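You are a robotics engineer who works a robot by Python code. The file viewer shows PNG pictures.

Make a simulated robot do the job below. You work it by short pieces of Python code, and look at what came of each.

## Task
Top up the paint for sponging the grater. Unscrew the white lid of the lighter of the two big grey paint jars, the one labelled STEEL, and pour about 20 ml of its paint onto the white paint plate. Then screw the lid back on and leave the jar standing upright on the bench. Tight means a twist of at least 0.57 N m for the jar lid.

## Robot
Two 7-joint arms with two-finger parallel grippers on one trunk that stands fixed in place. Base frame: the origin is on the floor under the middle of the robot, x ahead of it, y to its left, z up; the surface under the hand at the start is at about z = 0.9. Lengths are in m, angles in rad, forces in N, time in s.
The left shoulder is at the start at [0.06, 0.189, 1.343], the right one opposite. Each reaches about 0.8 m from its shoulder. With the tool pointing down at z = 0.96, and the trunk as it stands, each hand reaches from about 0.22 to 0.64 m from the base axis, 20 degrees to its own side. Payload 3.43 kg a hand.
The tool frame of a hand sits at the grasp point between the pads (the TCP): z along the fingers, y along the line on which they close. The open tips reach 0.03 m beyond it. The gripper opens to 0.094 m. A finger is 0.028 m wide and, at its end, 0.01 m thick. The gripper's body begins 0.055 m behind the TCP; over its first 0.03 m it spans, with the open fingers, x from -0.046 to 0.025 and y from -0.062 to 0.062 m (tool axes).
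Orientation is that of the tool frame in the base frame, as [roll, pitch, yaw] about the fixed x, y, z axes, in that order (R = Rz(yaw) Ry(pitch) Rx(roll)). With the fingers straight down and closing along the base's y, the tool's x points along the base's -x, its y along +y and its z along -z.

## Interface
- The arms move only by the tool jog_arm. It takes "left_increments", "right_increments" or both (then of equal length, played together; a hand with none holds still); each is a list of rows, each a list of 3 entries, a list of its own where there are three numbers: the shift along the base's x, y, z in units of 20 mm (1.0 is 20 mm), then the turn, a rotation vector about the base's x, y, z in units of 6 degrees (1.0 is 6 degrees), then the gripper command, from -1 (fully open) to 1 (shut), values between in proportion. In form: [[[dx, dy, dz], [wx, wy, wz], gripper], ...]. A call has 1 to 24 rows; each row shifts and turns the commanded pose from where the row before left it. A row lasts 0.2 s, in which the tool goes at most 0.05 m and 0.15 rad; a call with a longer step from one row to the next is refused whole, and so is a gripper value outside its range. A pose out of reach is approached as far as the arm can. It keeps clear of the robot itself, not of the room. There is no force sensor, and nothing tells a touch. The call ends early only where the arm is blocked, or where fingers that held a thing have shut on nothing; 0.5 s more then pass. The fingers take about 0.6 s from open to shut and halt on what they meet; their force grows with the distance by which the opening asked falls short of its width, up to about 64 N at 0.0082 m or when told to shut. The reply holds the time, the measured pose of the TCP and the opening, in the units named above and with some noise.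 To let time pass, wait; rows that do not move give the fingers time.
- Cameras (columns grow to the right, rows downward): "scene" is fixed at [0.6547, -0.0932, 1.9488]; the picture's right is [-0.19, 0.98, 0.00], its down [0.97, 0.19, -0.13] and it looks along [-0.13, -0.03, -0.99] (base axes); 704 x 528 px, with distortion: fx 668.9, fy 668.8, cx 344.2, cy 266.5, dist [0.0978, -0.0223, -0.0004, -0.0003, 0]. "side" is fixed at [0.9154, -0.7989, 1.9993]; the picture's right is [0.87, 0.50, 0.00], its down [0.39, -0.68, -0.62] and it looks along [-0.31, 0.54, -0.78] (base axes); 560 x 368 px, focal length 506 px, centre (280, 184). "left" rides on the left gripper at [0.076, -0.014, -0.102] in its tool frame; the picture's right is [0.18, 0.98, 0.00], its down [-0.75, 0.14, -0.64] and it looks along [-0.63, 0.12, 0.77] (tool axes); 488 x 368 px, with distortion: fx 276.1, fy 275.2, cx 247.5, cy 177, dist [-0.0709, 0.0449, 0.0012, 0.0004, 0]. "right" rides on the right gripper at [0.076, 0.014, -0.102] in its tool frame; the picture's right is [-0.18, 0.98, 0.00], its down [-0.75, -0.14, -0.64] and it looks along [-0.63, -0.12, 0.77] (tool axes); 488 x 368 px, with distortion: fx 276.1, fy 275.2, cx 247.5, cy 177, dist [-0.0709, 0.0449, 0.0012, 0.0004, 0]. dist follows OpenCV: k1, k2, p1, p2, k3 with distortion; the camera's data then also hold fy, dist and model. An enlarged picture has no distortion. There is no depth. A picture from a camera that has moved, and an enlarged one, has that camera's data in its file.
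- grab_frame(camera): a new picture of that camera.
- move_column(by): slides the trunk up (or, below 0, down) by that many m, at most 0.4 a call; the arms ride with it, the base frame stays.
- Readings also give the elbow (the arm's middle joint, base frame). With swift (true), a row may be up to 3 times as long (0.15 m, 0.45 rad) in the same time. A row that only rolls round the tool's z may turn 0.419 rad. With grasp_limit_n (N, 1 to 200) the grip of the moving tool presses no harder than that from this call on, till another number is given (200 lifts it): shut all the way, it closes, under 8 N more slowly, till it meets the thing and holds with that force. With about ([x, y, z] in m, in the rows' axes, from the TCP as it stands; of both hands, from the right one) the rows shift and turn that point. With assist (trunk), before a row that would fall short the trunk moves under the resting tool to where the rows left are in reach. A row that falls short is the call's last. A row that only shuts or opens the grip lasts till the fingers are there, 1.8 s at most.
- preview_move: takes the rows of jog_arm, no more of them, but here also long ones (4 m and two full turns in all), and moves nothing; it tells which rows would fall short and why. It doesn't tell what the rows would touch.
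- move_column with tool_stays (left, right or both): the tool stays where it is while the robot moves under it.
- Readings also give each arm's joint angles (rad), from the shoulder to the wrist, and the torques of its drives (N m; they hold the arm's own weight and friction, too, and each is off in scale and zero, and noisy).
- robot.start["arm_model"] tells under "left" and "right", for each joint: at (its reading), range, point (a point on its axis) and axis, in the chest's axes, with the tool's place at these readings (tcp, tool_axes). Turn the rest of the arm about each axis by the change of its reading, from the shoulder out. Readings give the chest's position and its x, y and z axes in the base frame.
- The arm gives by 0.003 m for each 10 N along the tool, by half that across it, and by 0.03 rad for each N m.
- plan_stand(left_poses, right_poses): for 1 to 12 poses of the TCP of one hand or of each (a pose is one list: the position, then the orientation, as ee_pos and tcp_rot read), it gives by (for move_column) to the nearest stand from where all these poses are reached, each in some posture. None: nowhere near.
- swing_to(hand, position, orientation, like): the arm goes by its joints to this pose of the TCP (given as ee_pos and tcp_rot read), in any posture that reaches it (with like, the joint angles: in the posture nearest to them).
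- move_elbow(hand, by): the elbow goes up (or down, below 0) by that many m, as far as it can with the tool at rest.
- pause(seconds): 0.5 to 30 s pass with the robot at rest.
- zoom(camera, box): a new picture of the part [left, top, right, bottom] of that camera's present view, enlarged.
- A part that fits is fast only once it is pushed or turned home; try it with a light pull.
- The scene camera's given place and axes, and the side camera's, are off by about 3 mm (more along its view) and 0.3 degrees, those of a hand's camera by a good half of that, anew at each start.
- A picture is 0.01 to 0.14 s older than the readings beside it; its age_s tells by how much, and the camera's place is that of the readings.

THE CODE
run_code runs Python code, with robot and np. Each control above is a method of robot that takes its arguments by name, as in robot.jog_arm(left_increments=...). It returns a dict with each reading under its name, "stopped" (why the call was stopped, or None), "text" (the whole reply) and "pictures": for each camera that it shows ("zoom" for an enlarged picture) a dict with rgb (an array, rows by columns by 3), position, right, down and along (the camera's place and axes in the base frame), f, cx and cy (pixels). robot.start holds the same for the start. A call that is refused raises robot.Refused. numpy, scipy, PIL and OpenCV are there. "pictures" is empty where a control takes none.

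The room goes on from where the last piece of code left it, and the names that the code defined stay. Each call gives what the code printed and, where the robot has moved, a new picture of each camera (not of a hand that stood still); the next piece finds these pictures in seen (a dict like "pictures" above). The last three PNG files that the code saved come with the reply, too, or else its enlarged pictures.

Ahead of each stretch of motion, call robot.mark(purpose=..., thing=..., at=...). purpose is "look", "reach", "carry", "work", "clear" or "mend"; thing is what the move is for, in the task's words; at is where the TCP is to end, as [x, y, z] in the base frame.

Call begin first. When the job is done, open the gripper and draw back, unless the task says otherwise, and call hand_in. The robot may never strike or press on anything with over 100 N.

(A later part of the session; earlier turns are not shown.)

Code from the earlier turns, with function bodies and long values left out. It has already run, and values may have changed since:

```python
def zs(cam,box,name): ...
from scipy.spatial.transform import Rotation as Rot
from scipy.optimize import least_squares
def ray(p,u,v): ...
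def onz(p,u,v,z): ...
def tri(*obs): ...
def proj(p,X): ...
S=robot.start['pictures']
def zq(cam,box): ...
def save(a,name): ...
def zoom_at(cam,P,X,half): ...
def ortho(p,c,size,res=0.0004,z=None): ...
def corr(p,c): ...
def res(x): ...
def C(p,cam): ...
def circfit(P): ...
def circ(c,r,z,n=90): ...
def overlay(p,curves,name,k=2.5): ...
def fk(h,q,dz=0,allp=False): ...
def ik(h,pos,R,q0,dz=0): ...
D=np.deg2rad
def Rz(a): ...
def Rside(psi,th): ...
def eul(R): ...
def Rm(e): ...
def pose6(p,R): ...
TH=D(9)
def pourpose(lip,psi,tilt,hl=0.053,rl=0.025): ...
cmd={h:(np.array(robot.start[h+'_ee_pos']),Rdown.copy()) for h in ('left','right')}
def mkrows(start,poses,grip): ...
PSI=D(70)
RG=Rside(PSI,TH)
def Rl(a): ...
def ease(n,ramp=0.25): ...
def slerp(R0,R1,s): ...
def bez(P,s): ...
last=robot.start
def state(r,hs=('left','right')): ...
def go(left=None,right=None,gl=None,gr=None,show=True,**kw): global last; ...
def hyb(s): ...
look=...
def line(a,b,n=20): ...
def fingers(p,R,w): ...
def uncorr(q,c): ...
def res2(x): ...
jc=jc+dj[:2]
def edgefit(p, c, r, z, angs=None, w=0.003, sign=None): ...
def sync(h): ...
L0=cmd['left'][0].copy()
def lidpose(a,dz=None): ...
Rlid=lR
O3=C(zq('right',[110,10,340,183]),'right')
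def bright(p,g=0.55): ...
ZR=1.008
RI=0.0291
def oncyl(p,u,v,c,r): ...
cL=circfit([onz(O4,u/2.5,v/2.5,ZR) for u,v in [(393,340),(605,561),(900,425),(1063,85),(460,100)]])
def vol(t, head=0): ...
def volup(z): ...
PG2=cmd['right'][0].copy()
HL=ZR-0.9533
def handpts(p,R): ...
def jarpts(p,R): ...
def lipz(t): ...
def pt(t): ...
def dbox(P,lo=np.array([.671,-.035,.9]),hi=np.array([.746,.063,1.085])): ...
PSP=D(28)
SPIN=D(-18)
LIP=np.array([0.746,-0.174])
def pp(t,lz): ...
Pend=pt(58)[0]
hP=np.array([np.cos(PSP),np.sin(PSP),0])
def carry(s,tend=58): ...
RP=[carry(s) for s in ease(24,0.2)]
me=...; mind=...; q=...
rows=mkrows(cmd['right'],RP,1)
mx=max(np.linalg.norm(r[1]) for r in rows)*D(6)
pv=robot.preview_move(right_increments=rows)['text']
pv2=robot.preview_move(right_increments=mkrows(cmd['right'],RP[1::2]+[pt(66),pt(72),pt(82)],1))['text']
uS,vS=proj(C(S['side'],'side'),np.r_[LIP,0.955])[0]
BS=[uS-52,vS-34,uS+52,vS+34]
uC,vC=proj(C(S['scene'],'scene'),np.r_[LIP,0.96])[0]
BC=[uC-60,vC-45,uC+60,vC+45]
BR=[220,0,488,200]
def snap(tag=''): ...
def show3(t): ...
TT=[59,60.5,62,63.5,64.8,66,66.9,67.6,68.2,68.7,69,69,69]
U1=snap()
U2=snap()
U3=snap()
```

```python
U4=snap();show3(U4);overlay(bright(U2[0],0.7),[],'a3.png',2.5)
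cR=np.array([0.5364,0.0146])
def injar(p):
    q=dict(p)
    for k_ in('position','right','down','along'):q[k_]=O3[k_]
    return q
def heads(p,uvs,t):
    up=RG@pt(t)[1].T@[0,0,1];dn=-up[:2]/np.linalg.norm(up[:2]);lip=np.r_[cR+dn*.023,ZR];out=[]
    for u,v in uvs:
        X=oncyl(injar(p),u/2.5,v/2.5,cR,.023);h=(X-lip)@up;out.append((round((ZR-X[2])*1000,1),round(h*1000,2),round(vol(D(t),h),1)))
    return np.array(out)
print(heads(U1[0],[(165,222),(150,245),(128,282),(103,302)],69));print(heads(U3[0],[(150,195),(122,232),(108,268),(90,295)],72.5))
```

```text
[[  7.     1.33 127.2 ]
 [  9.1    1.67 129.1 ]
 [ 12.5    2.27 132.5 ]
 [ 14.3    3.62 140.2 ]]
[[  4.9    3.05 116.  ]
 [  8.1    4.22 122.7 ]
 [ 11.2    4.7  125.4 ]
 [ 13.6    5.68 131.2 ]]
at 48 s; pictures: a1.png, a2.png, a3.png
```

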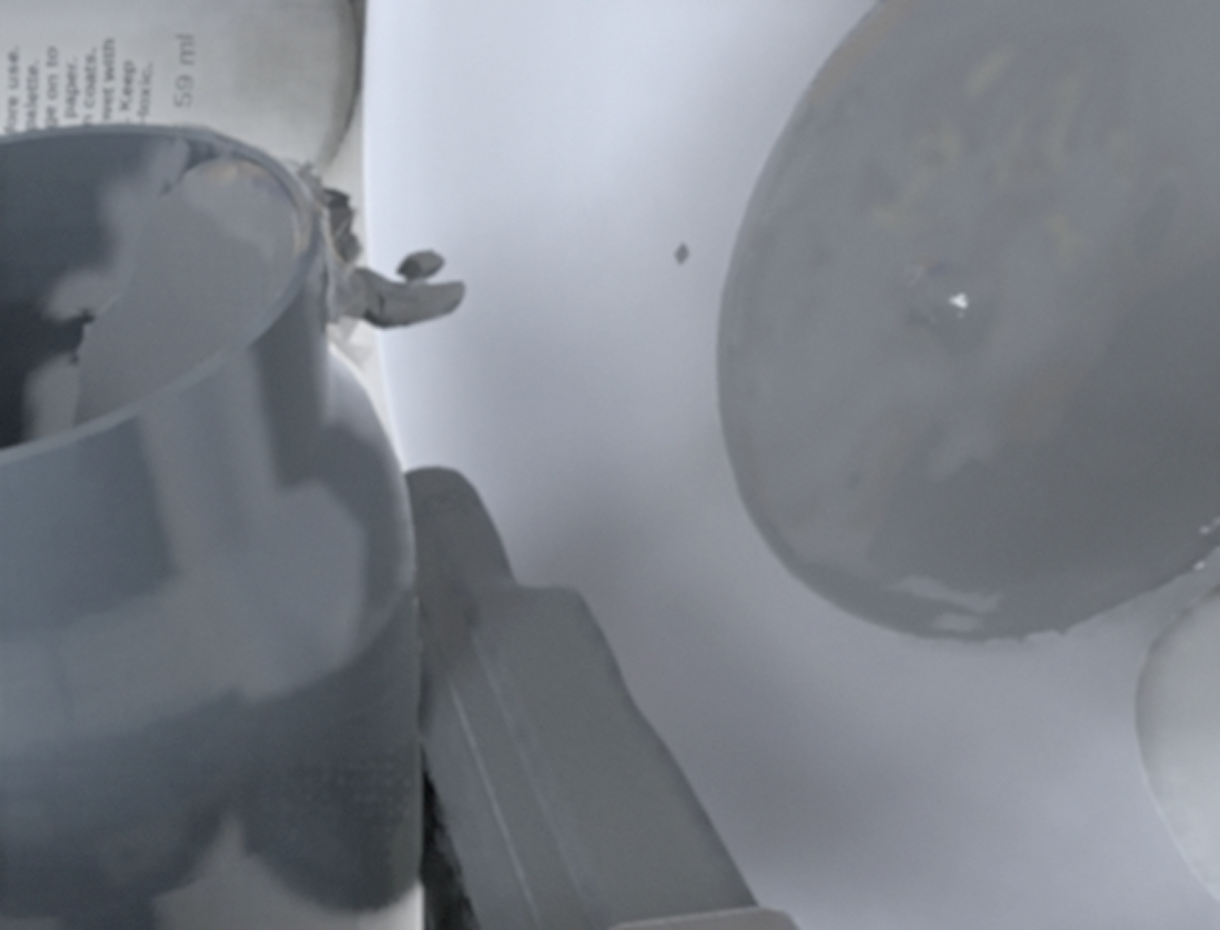

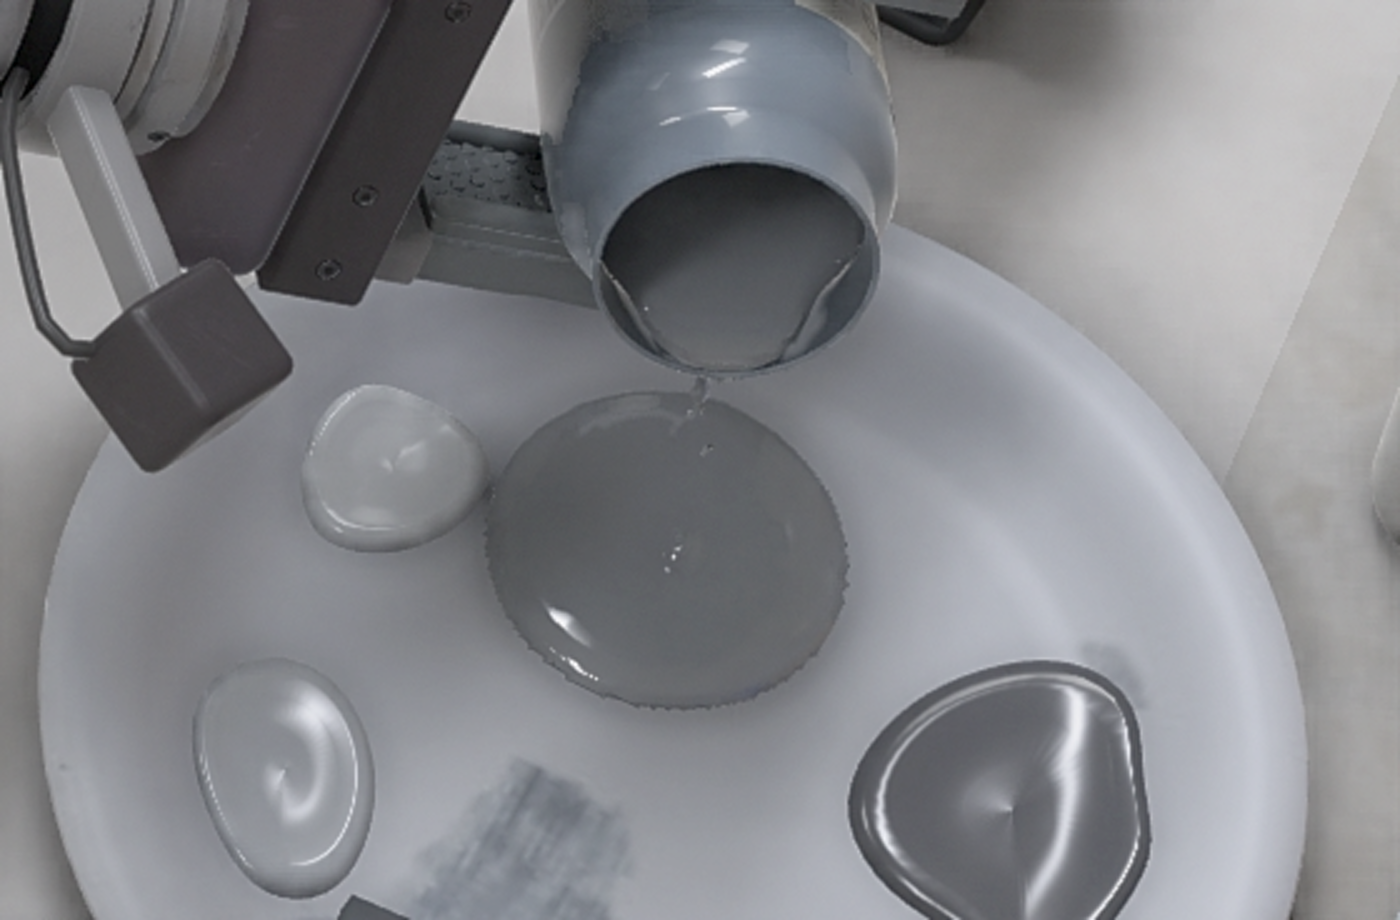

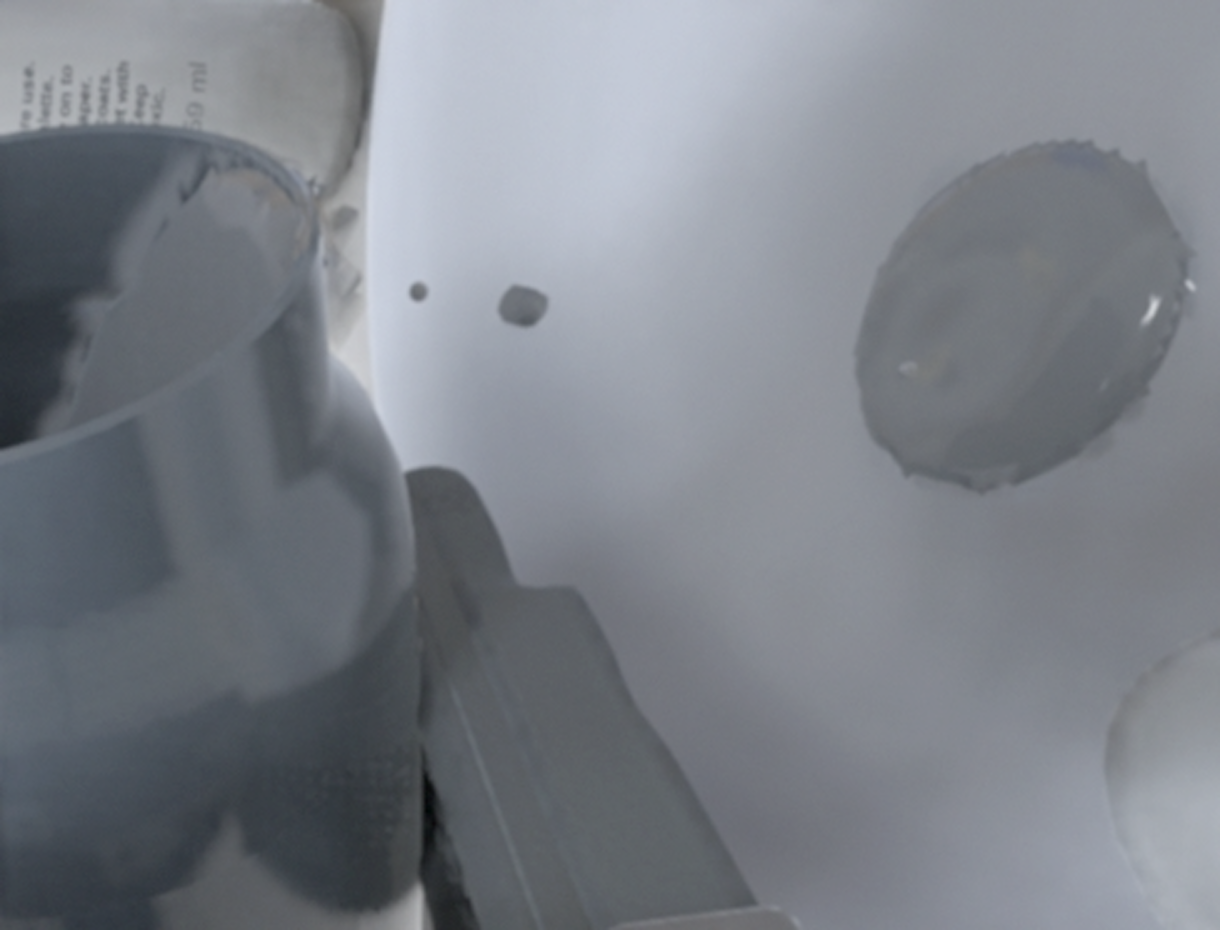

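```python
U5=snap()
def back(t):
    p,R=pt(max(t,58))
    if t<58:
        R=Rot.from_rotvec(hP*D(t)).as_matrix()@Rside(PSP+SPIN+D(8)*(58-t)/33,TH);p=p+np.array([-0.004,-0.006,0.008])*(58-t)/33
    return p,R
r=go(right=[back(t) for t in [71,68,64,60,56,51,46,41,36,31.5,28,26,25,25,25,25,25,25]]);tilt=25
overlay(bright(U5[0],0.7),[],'a1.png',2);overlay(bright(U5[1],0.7),[],'a2.png',2.5)
V1=look('scene',cmd['right'][0]+[0.01,-0.02,0.045],44);overlay(bright(V1,0.7),[],'a3.png',2)
```

```text
t 55.8 stopped None chest z 1.343
  left [0.5305 0.1152 1.0712] err mm [0.5 0.2 1.2] rot err [-0.     0.003 -0.006] w 0.054 
    q [-0.155, 0.86, 0.33, 1.304, 0.0, 0.644, 2.67] tau [-0.26, -14.72, -8.62, -3.81, 0.03, -0.01, 0.03]
  right [ 0.7128 -0.1262  0.9974] err mm [-1.3  1.3  0.7] rot err [0.004 0.004 0.003] w 0.0631 
    q [0.033, 1.529, 0.553, 0.431, -0.607, -0.805, -2.347] tau [-0.04, -18.84, -11.4, -4.81, 0.38, -1.5, 0.01]
at 57 s; pictures: scene, right, side, a1.png, a2.png, a3.png
```

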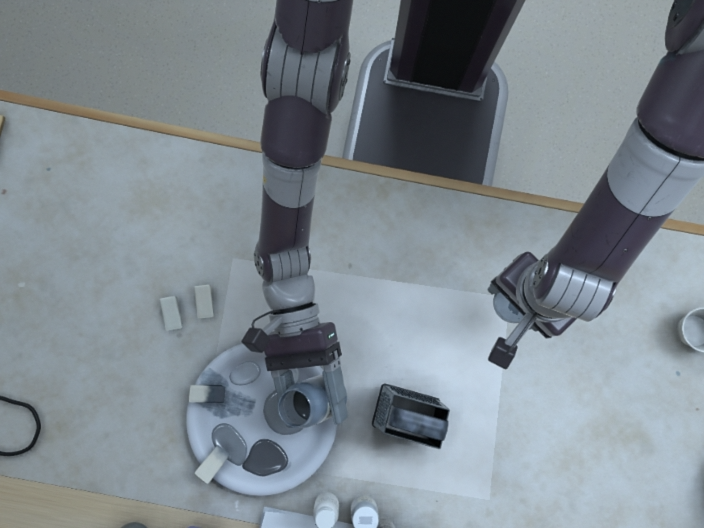

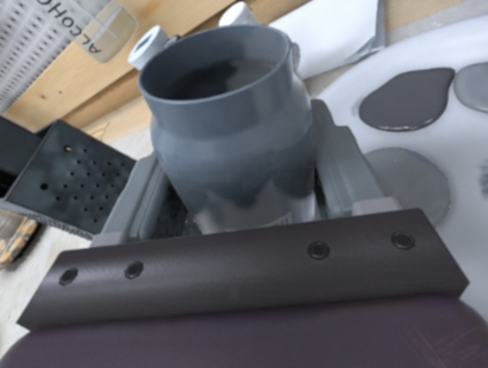

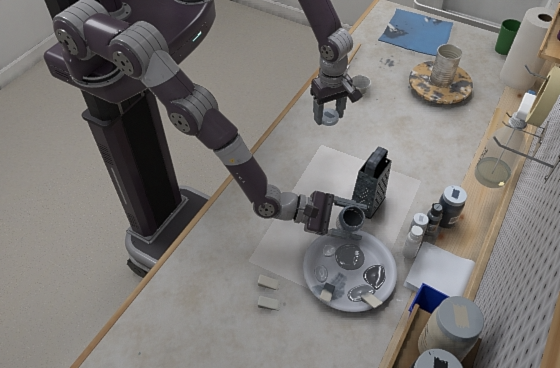

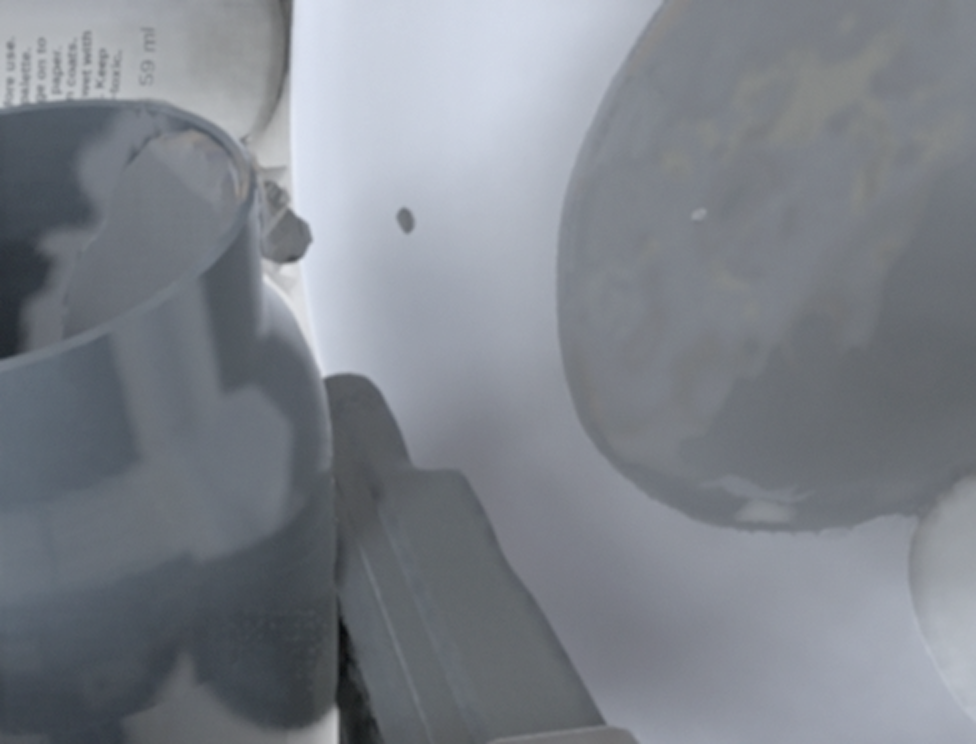

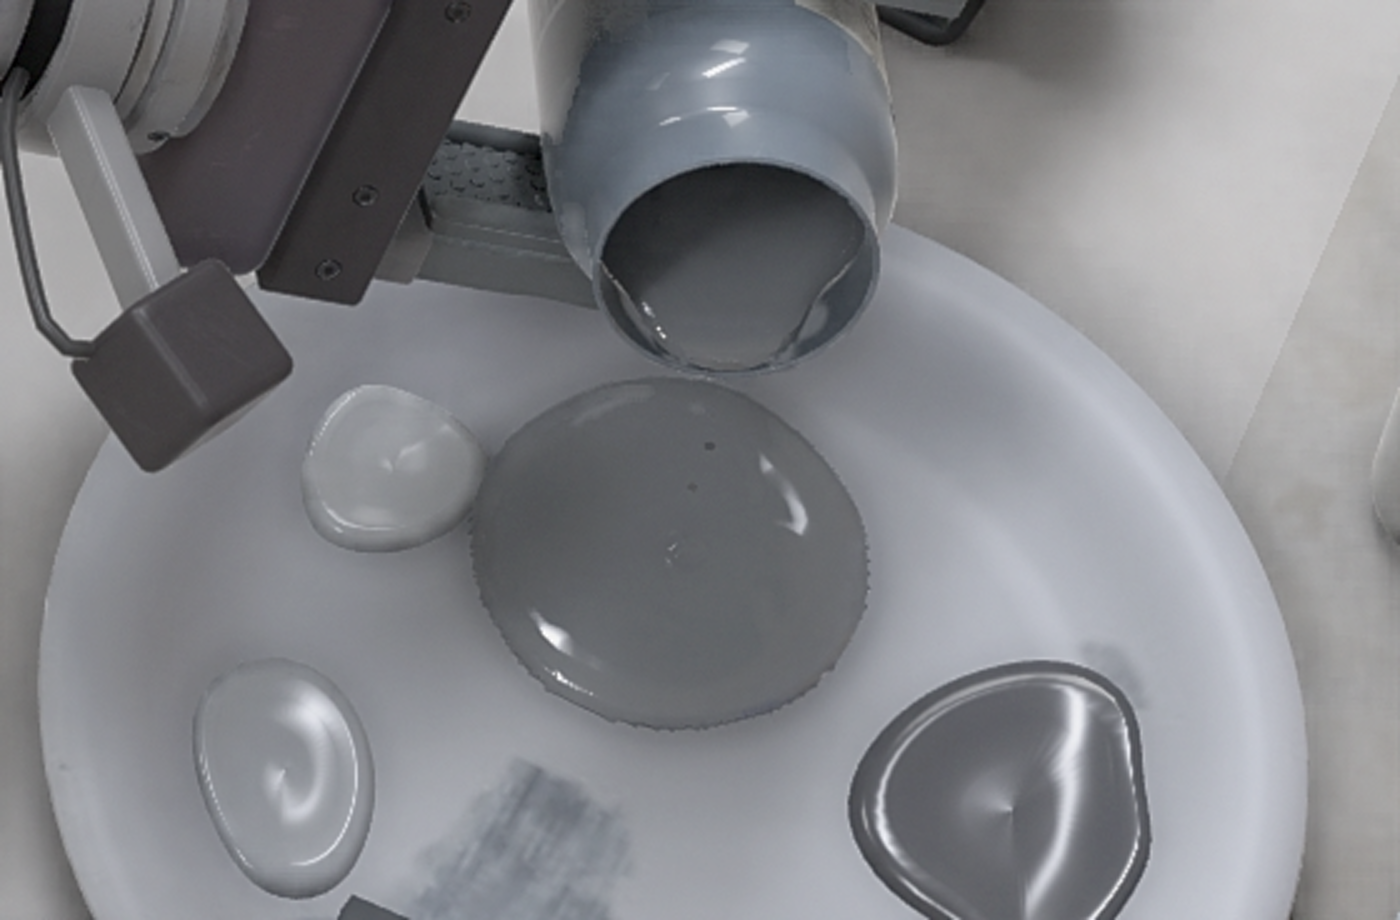

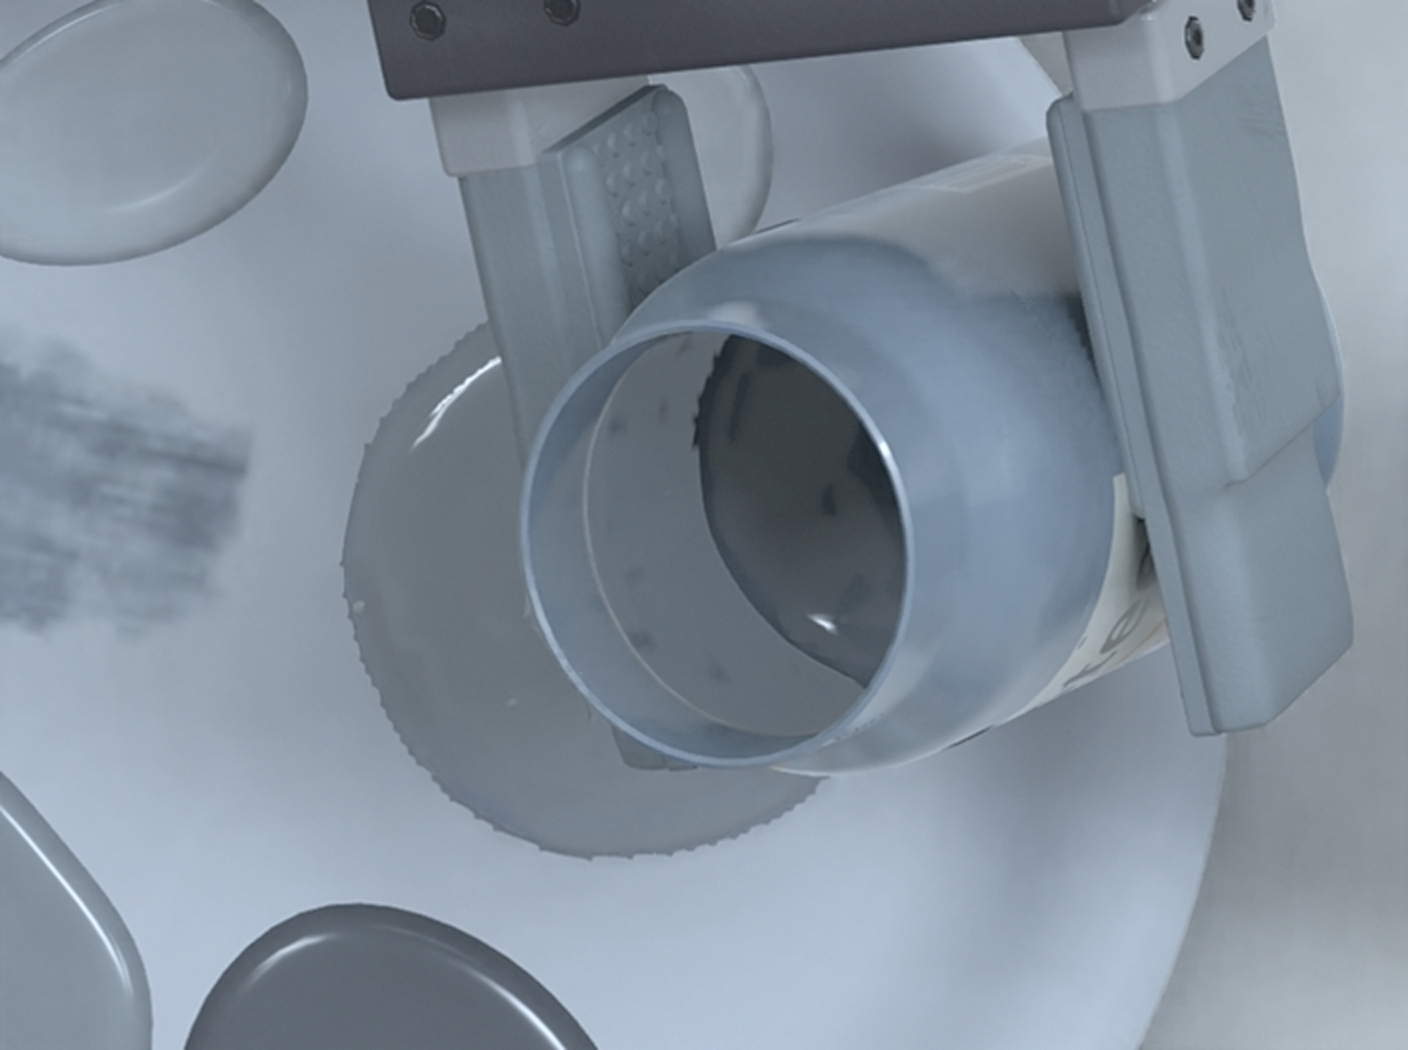

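```python
def level(p,rim,wl,ax,c0,k=2,ro=0.0247):
    def f(c):
        out=[]
        for u,v in rim:
            o,d=ray(p,u/k,v/k);X=o+d*((c-o)@ax)/(d@ax);out.append((np.linalg.norm(X-c)-ro)/0.0002)
        return np.r_[out,(c-c0)/0.003]
    s=least_squares(f,c0,x_scale=.001);c=s.x;out=[]
    for u,v in wl:
        o,d=ray(p,u/k,v/k);M=np.eye(3)-np.outer(ax,ax);w=M@(o-c);e=M@d;t=(-w@e+np.sqrt((w@e)**2-(e@e)*(w@w-RI**2)))/(e@e);X=o+t*d
        zl=ZR-(c[2]-X[2])/ax[2];out.append((zl,volup(zl)))
    print(c,c-c0,s.fun.round(1));return np.array(out)
Rn=Rm(last['right_tcp_rot']);pn=np.array(last['right_ee_pos'])
ax=cmd['right'][1]@RG.T@[0,0,1]
print(level(V1,[(521,525),(690,320),(915,560),(730,769),(830,372),(580,690),(562,395),(872,700)],[(712,380),(700,450),(712,530),(760,610),(820,658),(866,687)],ax,pn+ax*HL))
print(volup(.9547),volup(.9555))
V2=look('scene',cmd['right'][0]+[0.01,-0.02,0.045],44);overlay(bright(V2,0.7),[],'a3.png',2)
U6=snap();overlay(bright(U6[0],0.7),[],'a1.png',2);overlay(bright(U6[1],0.7),[],'a2.png',2.5)
```

```text
[ 0.7247 -0.1462  1.0416] [ 0.001   0.0004 -0.0054] [-0.4  0.1 -0.9 -0.3 -1.  -0.9 -0.8 -0.2  0.3  0.1 -1.8]
[[  0.9448 112.1712]
 [  0.9444 111.3284]
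 [  0.9441 110.4855]
 [  0.9435 108.7999]
 [  0.943  107.3951]
 [  0.9453 113.5759]]
138.58012753405575 140.54674939329183
at 63 s; pictures: a3.png, a1.png, a2.png
```

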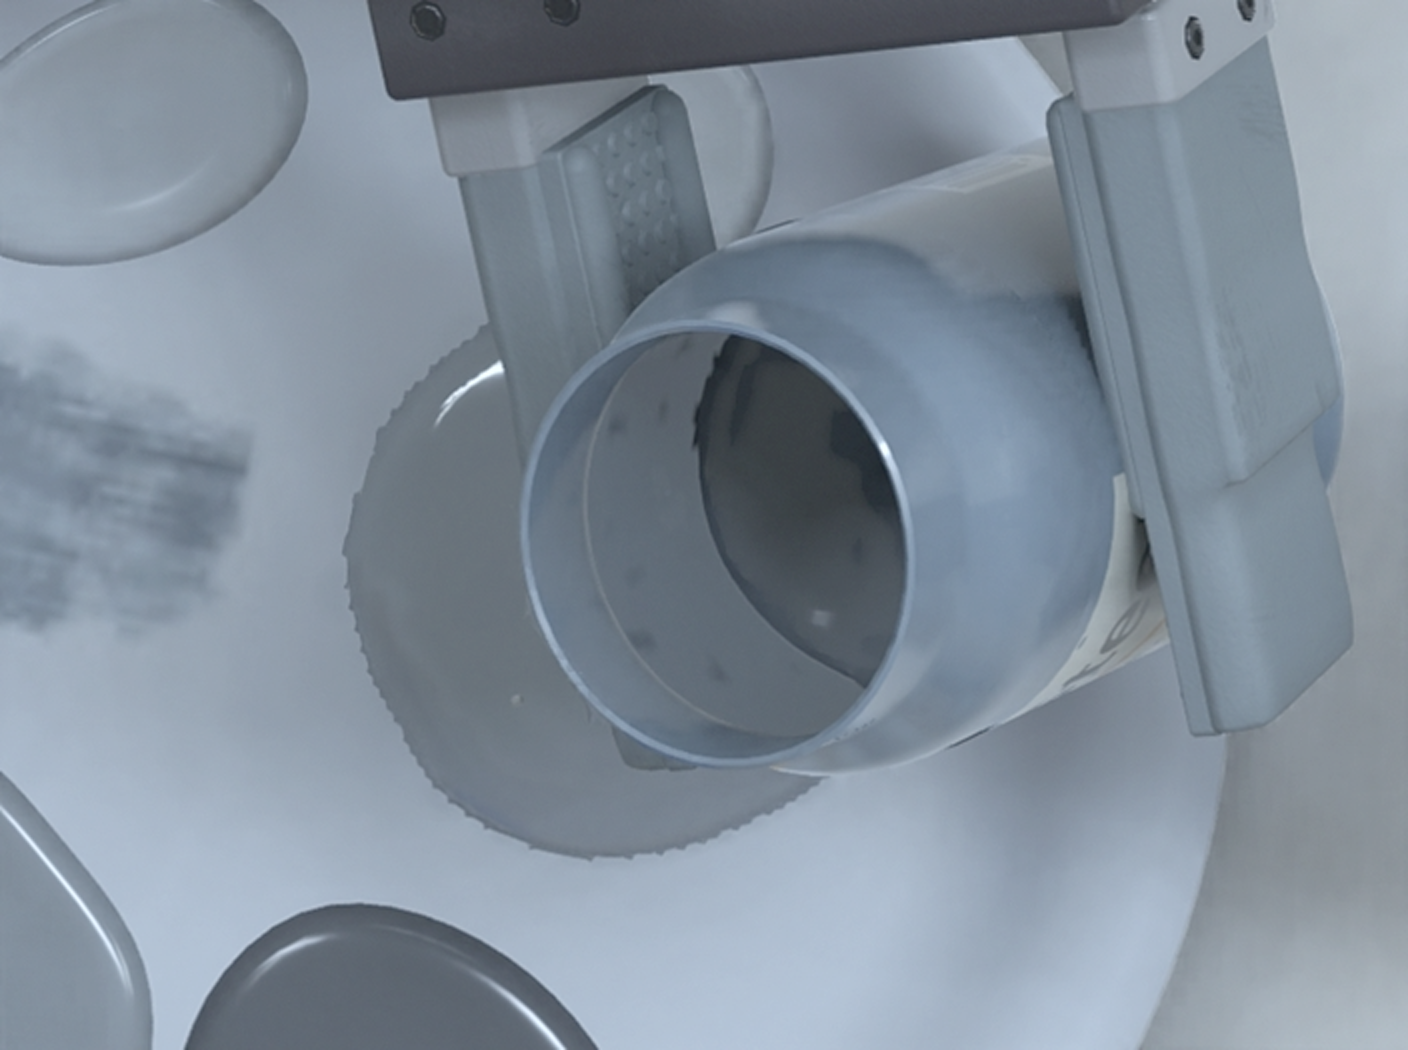

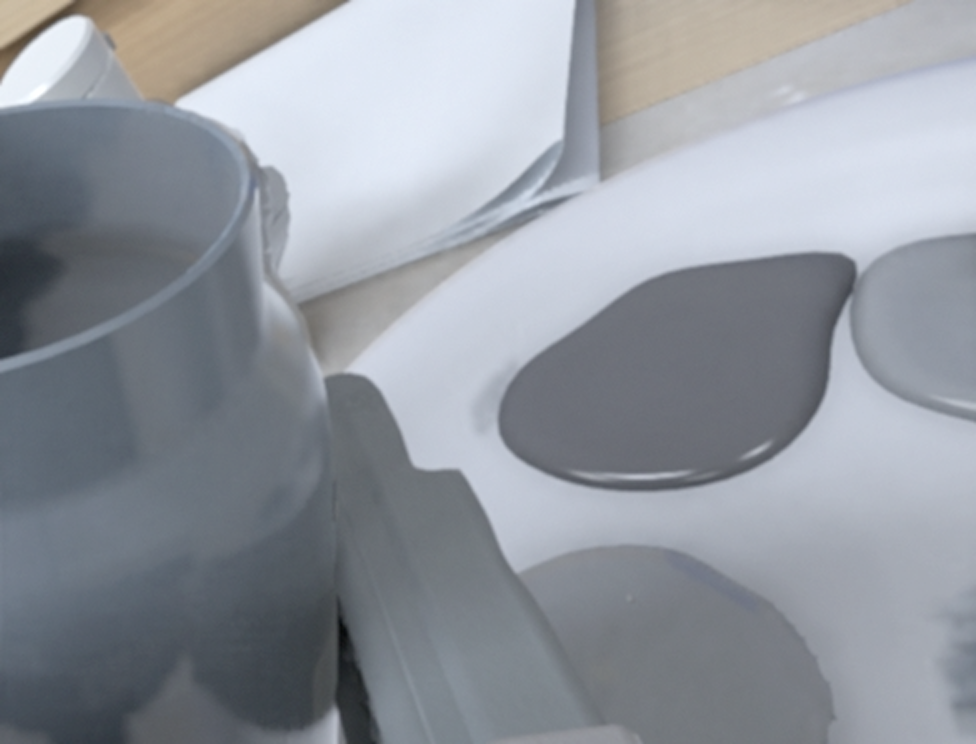

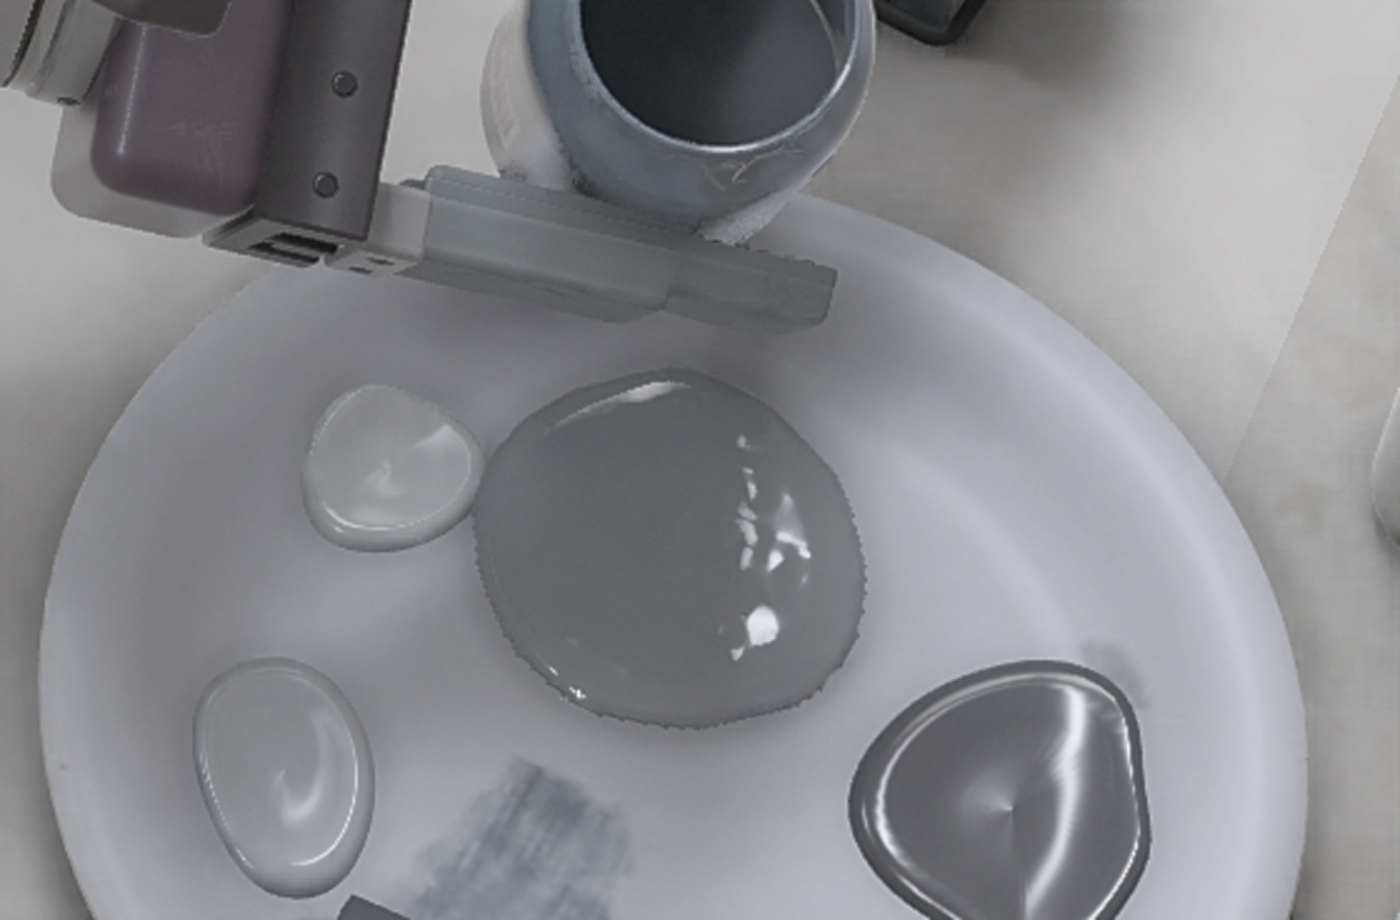

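```python
print(heads(U2[0],[(160,235),(122,295),(97,320)],69));print(heads(U5[0],[(162,200),(129,287),(102,321)],72.5))
p0=cmd['right'][0];psi0=PSP+SPIN+D(8)
def ret(s):
    p=bez([p0,[0.65,-0.135,1.0],[0.555,-0.11,1.0],PG2+[0,0,0.04],PG2+[0,0,0.025],PG2],s)
    psi=psi0+(PSI-psi0)*np.clip(s/0.75,0,1);t=D(25)*(1-np.clip(s/0.6,0,1))
    return p,Rot.from_rotvec(hP*t).as_matrix()@Rside(psi,TH)
RP=[ret(s) for s in ease(22,0.3)]
q=np.array(last['right_joint angles']);mind=1;me=0
for p,R in RP:
    A_=np.vstack([handpts(p,R),jarpts(p,R)]);q,e=ik('right',p,R,q);me=max(me,e);mind=min(mind,dbox(A_));print(p,dbox(A_).round(3),A_[:,2].min().round(3),q.round(2),round(e,3))
pv=robot.preview_move(right_increments=mkrows(cmd['right'],RP,1))['text'];print(pv)
if pv.startswith('every') and mind>0.015 and me<0.002:
    robot.mark(purpose='carry',thing='STEEL jar back to its place on the bench',at=[float(v) for v in PG2])
    r=go(right=RP)
    W2=look('scene',np.r_[jc,0.99],44,'a2.png',2);W4=C(zq('left',[310,0,488,110]),'left');overlay(bright(W4),[circ(jc,.0247,1.009)],'a1.png')
    W3=C(zq('right',[110,10,340,183]),'right');overlay(W3,[],'a3.png')
```

```text
[[  8.2    1.32 127.1 ]
 [ 13.7    2.41 133.3 ]
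 [ 16.     3.73 140.8 ]]
[[  5.2    2.33 111.8 ]
 [ 12.9    3.   115.7 ]
 [ 16.1    4.46 124.1 ]]
[ 0.7125 -0.1277  0.9967] 0.036 0.935 [ 0.04  1.55  0.54  0.42 -0.61 -0.8  -2.35] 0.0
[ 0.7077 -0.1281  0.997 ] 0.036 0.935 [ 0.04  1.53  0.56  0.43 -0.63 -0.83 -2.36] 0.0
[ 0.6994 -0.1285  0.9973] 0.036 0.936 [ 0.05  1.51  0.6   0.44 -0.65 -0.88 -2.38] 0.0
[ 0.6875 -0.1282  0.9978] 0.036 0.936 [ 0.07  1.48  0.64  0.46 -0.69 -0.93 -2.41] 0.0
[ 0.6719 -0.1263  0.9982] 0.034 0.937 [ 0.09  1.44  0.7   0.48 -0.73 -1.   -2.45] 0.0
[ 0.6529 -0.1216  0.9984] 0.035 0.938 [ 0.1   1.41  0.75  0.51 -0.78 -1.08 -2.5 ] 0.0
[ 0.6314 -0.1128  0.9984] 0.045 0.938 [ 0.11  1.37  0.81  0.53 -0.84 -1.15 -2.56] 0.0
[ 0.6113 -0.1006  0.9979] 0.055 0.939 [ 0.11  1.34  0.86  0.55 -0.9  -1.2  -2.62] 0.0
[ 0.5934 -0.0859  0.9969] 0.062 0.939 [ 0.1   1.32  0.89  0.56 -0.96 -1.24 -2.68] 0.0
[ 0.5781 -0.0695  0.9954] 0.056 0.938 [ 0.09  1.31  0.91  0.57 -1.01 -1.26 -2.73] 0.0
[ 0.5655 -0.0525  0.9933] 0.053 0.937 [ 0.07  1.3   0.92  0.57 -1.07 -1.26 -2.77] 0.0
[ 0.5556 -0.036   0.9906] 0.059 0.936 [ 0.05  1.3   0.92  0.56 -1.12 -1.26 -2.79] 0.0
[ 0.5481 -0.0209  0.9873] 0.066 0.933 [ 0.03  1.32  0.9   0.55 -1.19 -1.26 -2.79] 0.0
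[ 0.5429 -0.008   0.9832] 0.072 0.929 [ 0.01  1.37  0.84  0.52 -1.26 -1.27 -2.75] 0.0
[0.5395 0.0019 0.9785] 0.076 0.924 [-0.    1.43  0.78  0.49 -1.32 -1.28 -2.71] 0.0
[0.5376 0.0086 0.973 ] 0.078 0.919 [-0.02  1.46  0.77  0.47 -1.3  -1.28 -2.72] 0.0
[0.5368 0.012  0.9679] 0.079 0.914 [-0.03  1.48  0.76  0.46 -1.29 -1.27 -2.72] 0.0
[0.5365 0.0134 0.9632] 0.079 0.909 [-0.03  1.51  0.74  0.45 -1.29 -1.27 -2.71] 0.0
[0.5364 0.0138 0.9593] 0.08 0.905 [-0.03  1.53  0.73  0.44 -1.29 -1.27 -2.71] 0.0
[0.5364 0.0139 0.9564] 0.08 0.902 [-0.03  1.55  0.72  0.43 -1.29 -1.27 -2.71] 0.0
[0.5364 0.0139 0.9546] 0.08 0.901 [-0.03  1.56  0.71  0.42 -1.29 -1.27 -2.71] 0.0
[0.5364 0.0139 0.954 ] 0.08 0.9 [-0.03  1.56  0.71  0.42 -1.29 -1.27 -2.7 ] 0.0
every row is in reach
t 71.3 stopped None chest z 1.3446
  left [0.5304 0.1155 1.0712] err mm [0.4 0.5 1.2] rot err [-0.     0.003 -0.006] w 0.054 
    q [-0.155, 0.862, 0.342, 1.292, 0.0, 0.642, 2.67] tau [-0.33, -14.79, -8.79, -3.74, 0.05, 0.0, 0.03]
  right [0.5358 0.0157 0.9536] err mm [-0.6  1.8 -0.4] rot err [-0.001  0.004  0.003] w 0.0631 
    q [-0.033, 1.559, 0.696, 0.456, -1.286, -1.267, -2.723] tau [0.17, -16.34, -8.51, -3.3, 0.71, -1.48, -0.02]
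at 71 s; pictures: scene, right, side, a2.png, a1.png, a3.png
```

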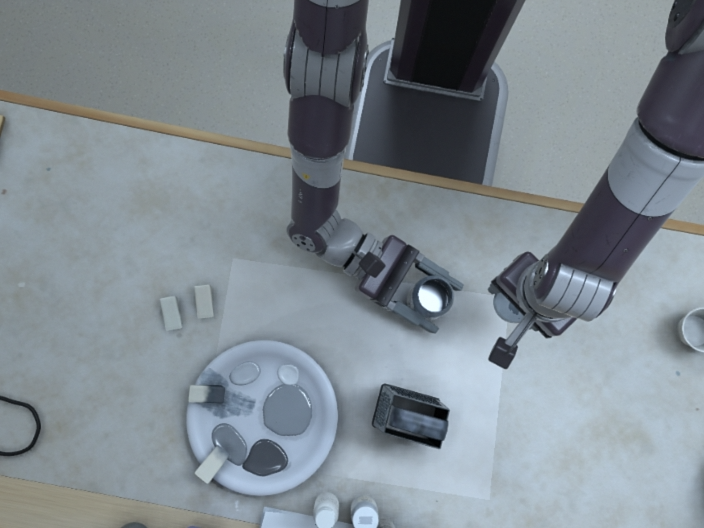

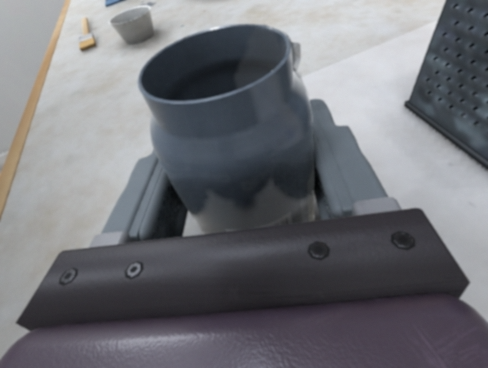

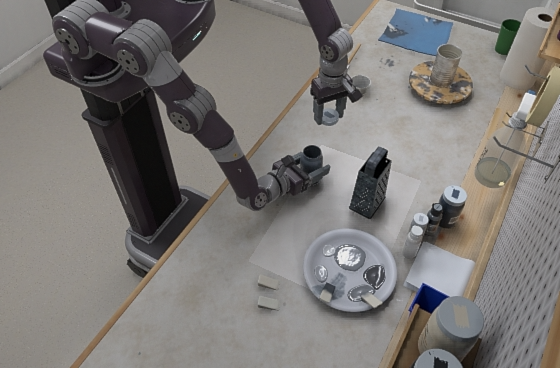

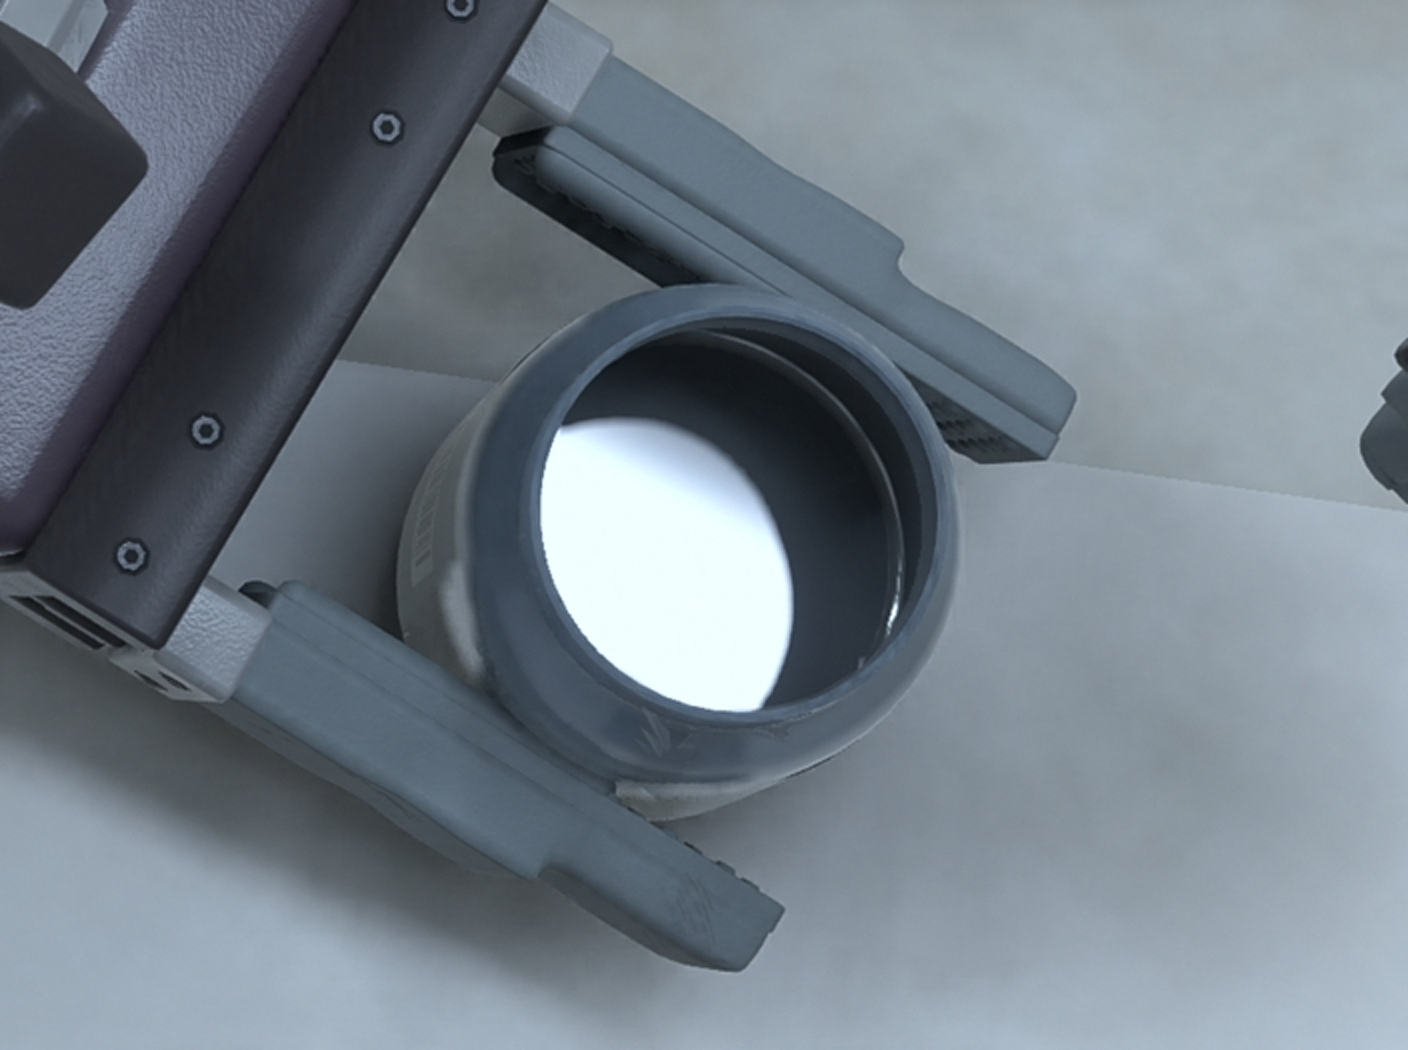

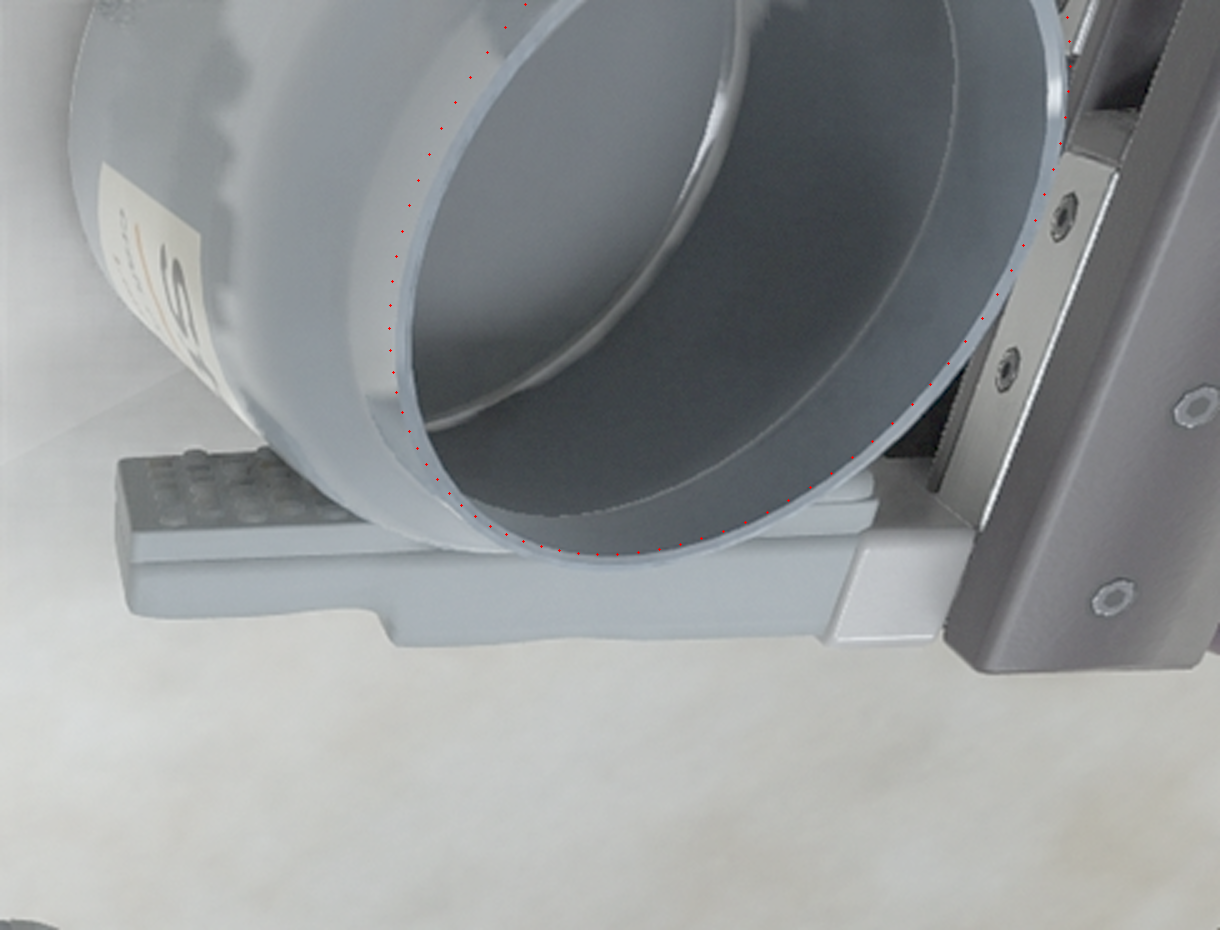

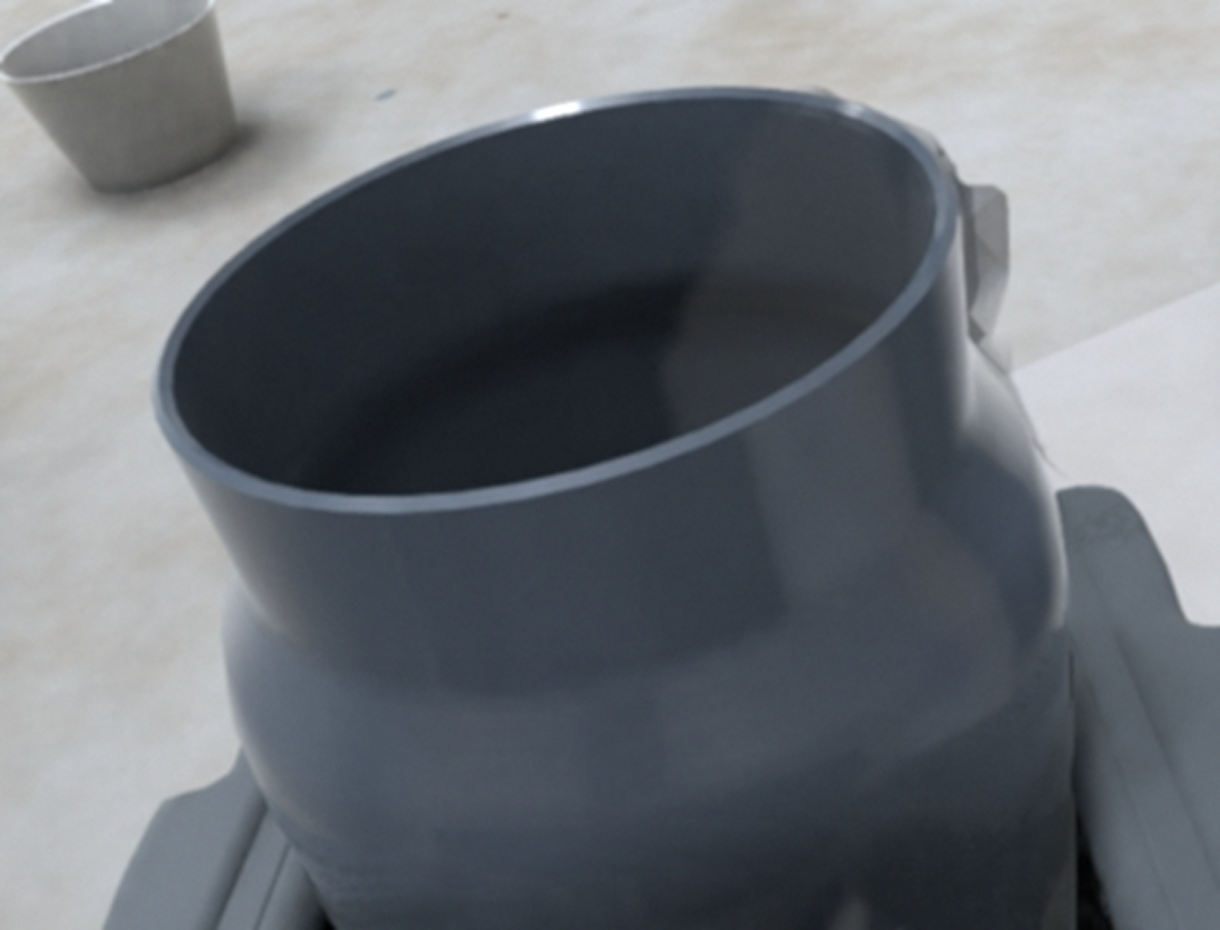

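```python
cL2=circfit([onz(W4,u/2.5,v/2.5,ZR) for u,v in [(396,346),(608,568),(904,431),(1066,91),(463,106)]]);print(cL2,cL)
zl=[oncyl(W4,u/2.5,v/2.5,cL2[0],RI)[2] for u,v in [(749,25),(738,110),(705,205),(640,298),(550,378),(460,421)]];print(np.round(zl,4),volup(0.9559)-volup(np.mean(zl)))
ci=circfit([onz(W2,u/2,v/2,ZR) for u,v in [(539,503),(736,713),(925,513),(728,315),(559,427),(761,710)]]);print(ci)
for z in (0.88,0.885,0.89):print(z,circfit([onz(W2,u/2,v/2,z) for u,v in [(560,427),(620,417),(690,434),(745,478),(783,545),(793,605),(785,662),(762,708)]]))
L1=L0+[-0.0014,0.0002,0];lc=cmd['left'][0];HOV=L1+[0,0,0.016]
LP=[(bez([lc,L1+[0,0.01,0.042],L1+[0,0,0.04],HOV],s),Rlid) for s in ease(10,0.35)]
robot.mark(purpose='carry',thing='white lid back onto the STEEL jar',at=[float(v) for v in L1+[0,0,0.002]])
r=go(left=LP)
a2=C(zq('right',[100,0,360,196]),'right');overlay(a2,[],'a2.png')
a1=look('left',np.r_[jc,1.01],90,'a1.png');a3=look('side',np.r_[jc,1.01],30,'a3.png',2.5)
```

```text
(array([0.5346, 0.0134]), np.float64(0.02484896879893397), np.float64(0.0002823765216890574)) (array([0.535 , 0.0136]), np.float64(0.024821011067738326), np.float64(0.00023312455976473578))
[0.9489 0.9496 0.9506 0.9504 0.9505 0.9501] 15.732974873888722
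(array([0.5365, 0.0137]), np.float64(0.023176037229197397), np.float64(0.0005549673538855562))
0.88 (array([0.5352, 0.0145]), np.float64(0.024430778522346916), np.float64(0.00033902926486207435))
0.885 (array([0.5357, 0.014 ]), np.float64(0.024316408834786345), np.float64(0.0003374421410190856))
0.89 (array([0.5362, 0.0135]), np.float64(0.024202039147225275), np.float64(0.0003358550171754515))
t 73.7 stopped None chest z 1.3446
  left [0.5357 0.0136 1.0447] err mm [ 0.7 -0.5  0.2] rot err [-0.     0.003 -0.006] w 0.054 
    q [-0.354, 1.037, 0.281, 1.107, 0.0, 0.716, 2.871] tau [-0.28, -16.0, -8.77, -3.87, 0.03, -0.09, 0.04]
  right [0.5359 0.0153 0.9537] err mm [-0.5  1.4 -0.3] rot err [-0.001  0.004  0.003] w 0.0631 
    q [-0.033, 1.559, 0.696, 0.456, -1.286, -1.267, -2.723] tau [-0.07, -16.15, -8.68, -3.1, 0.62, -1.48, -0.01]
at 74 s; pictures: scene, left, side, a2.png, a1.png, a3.png
```

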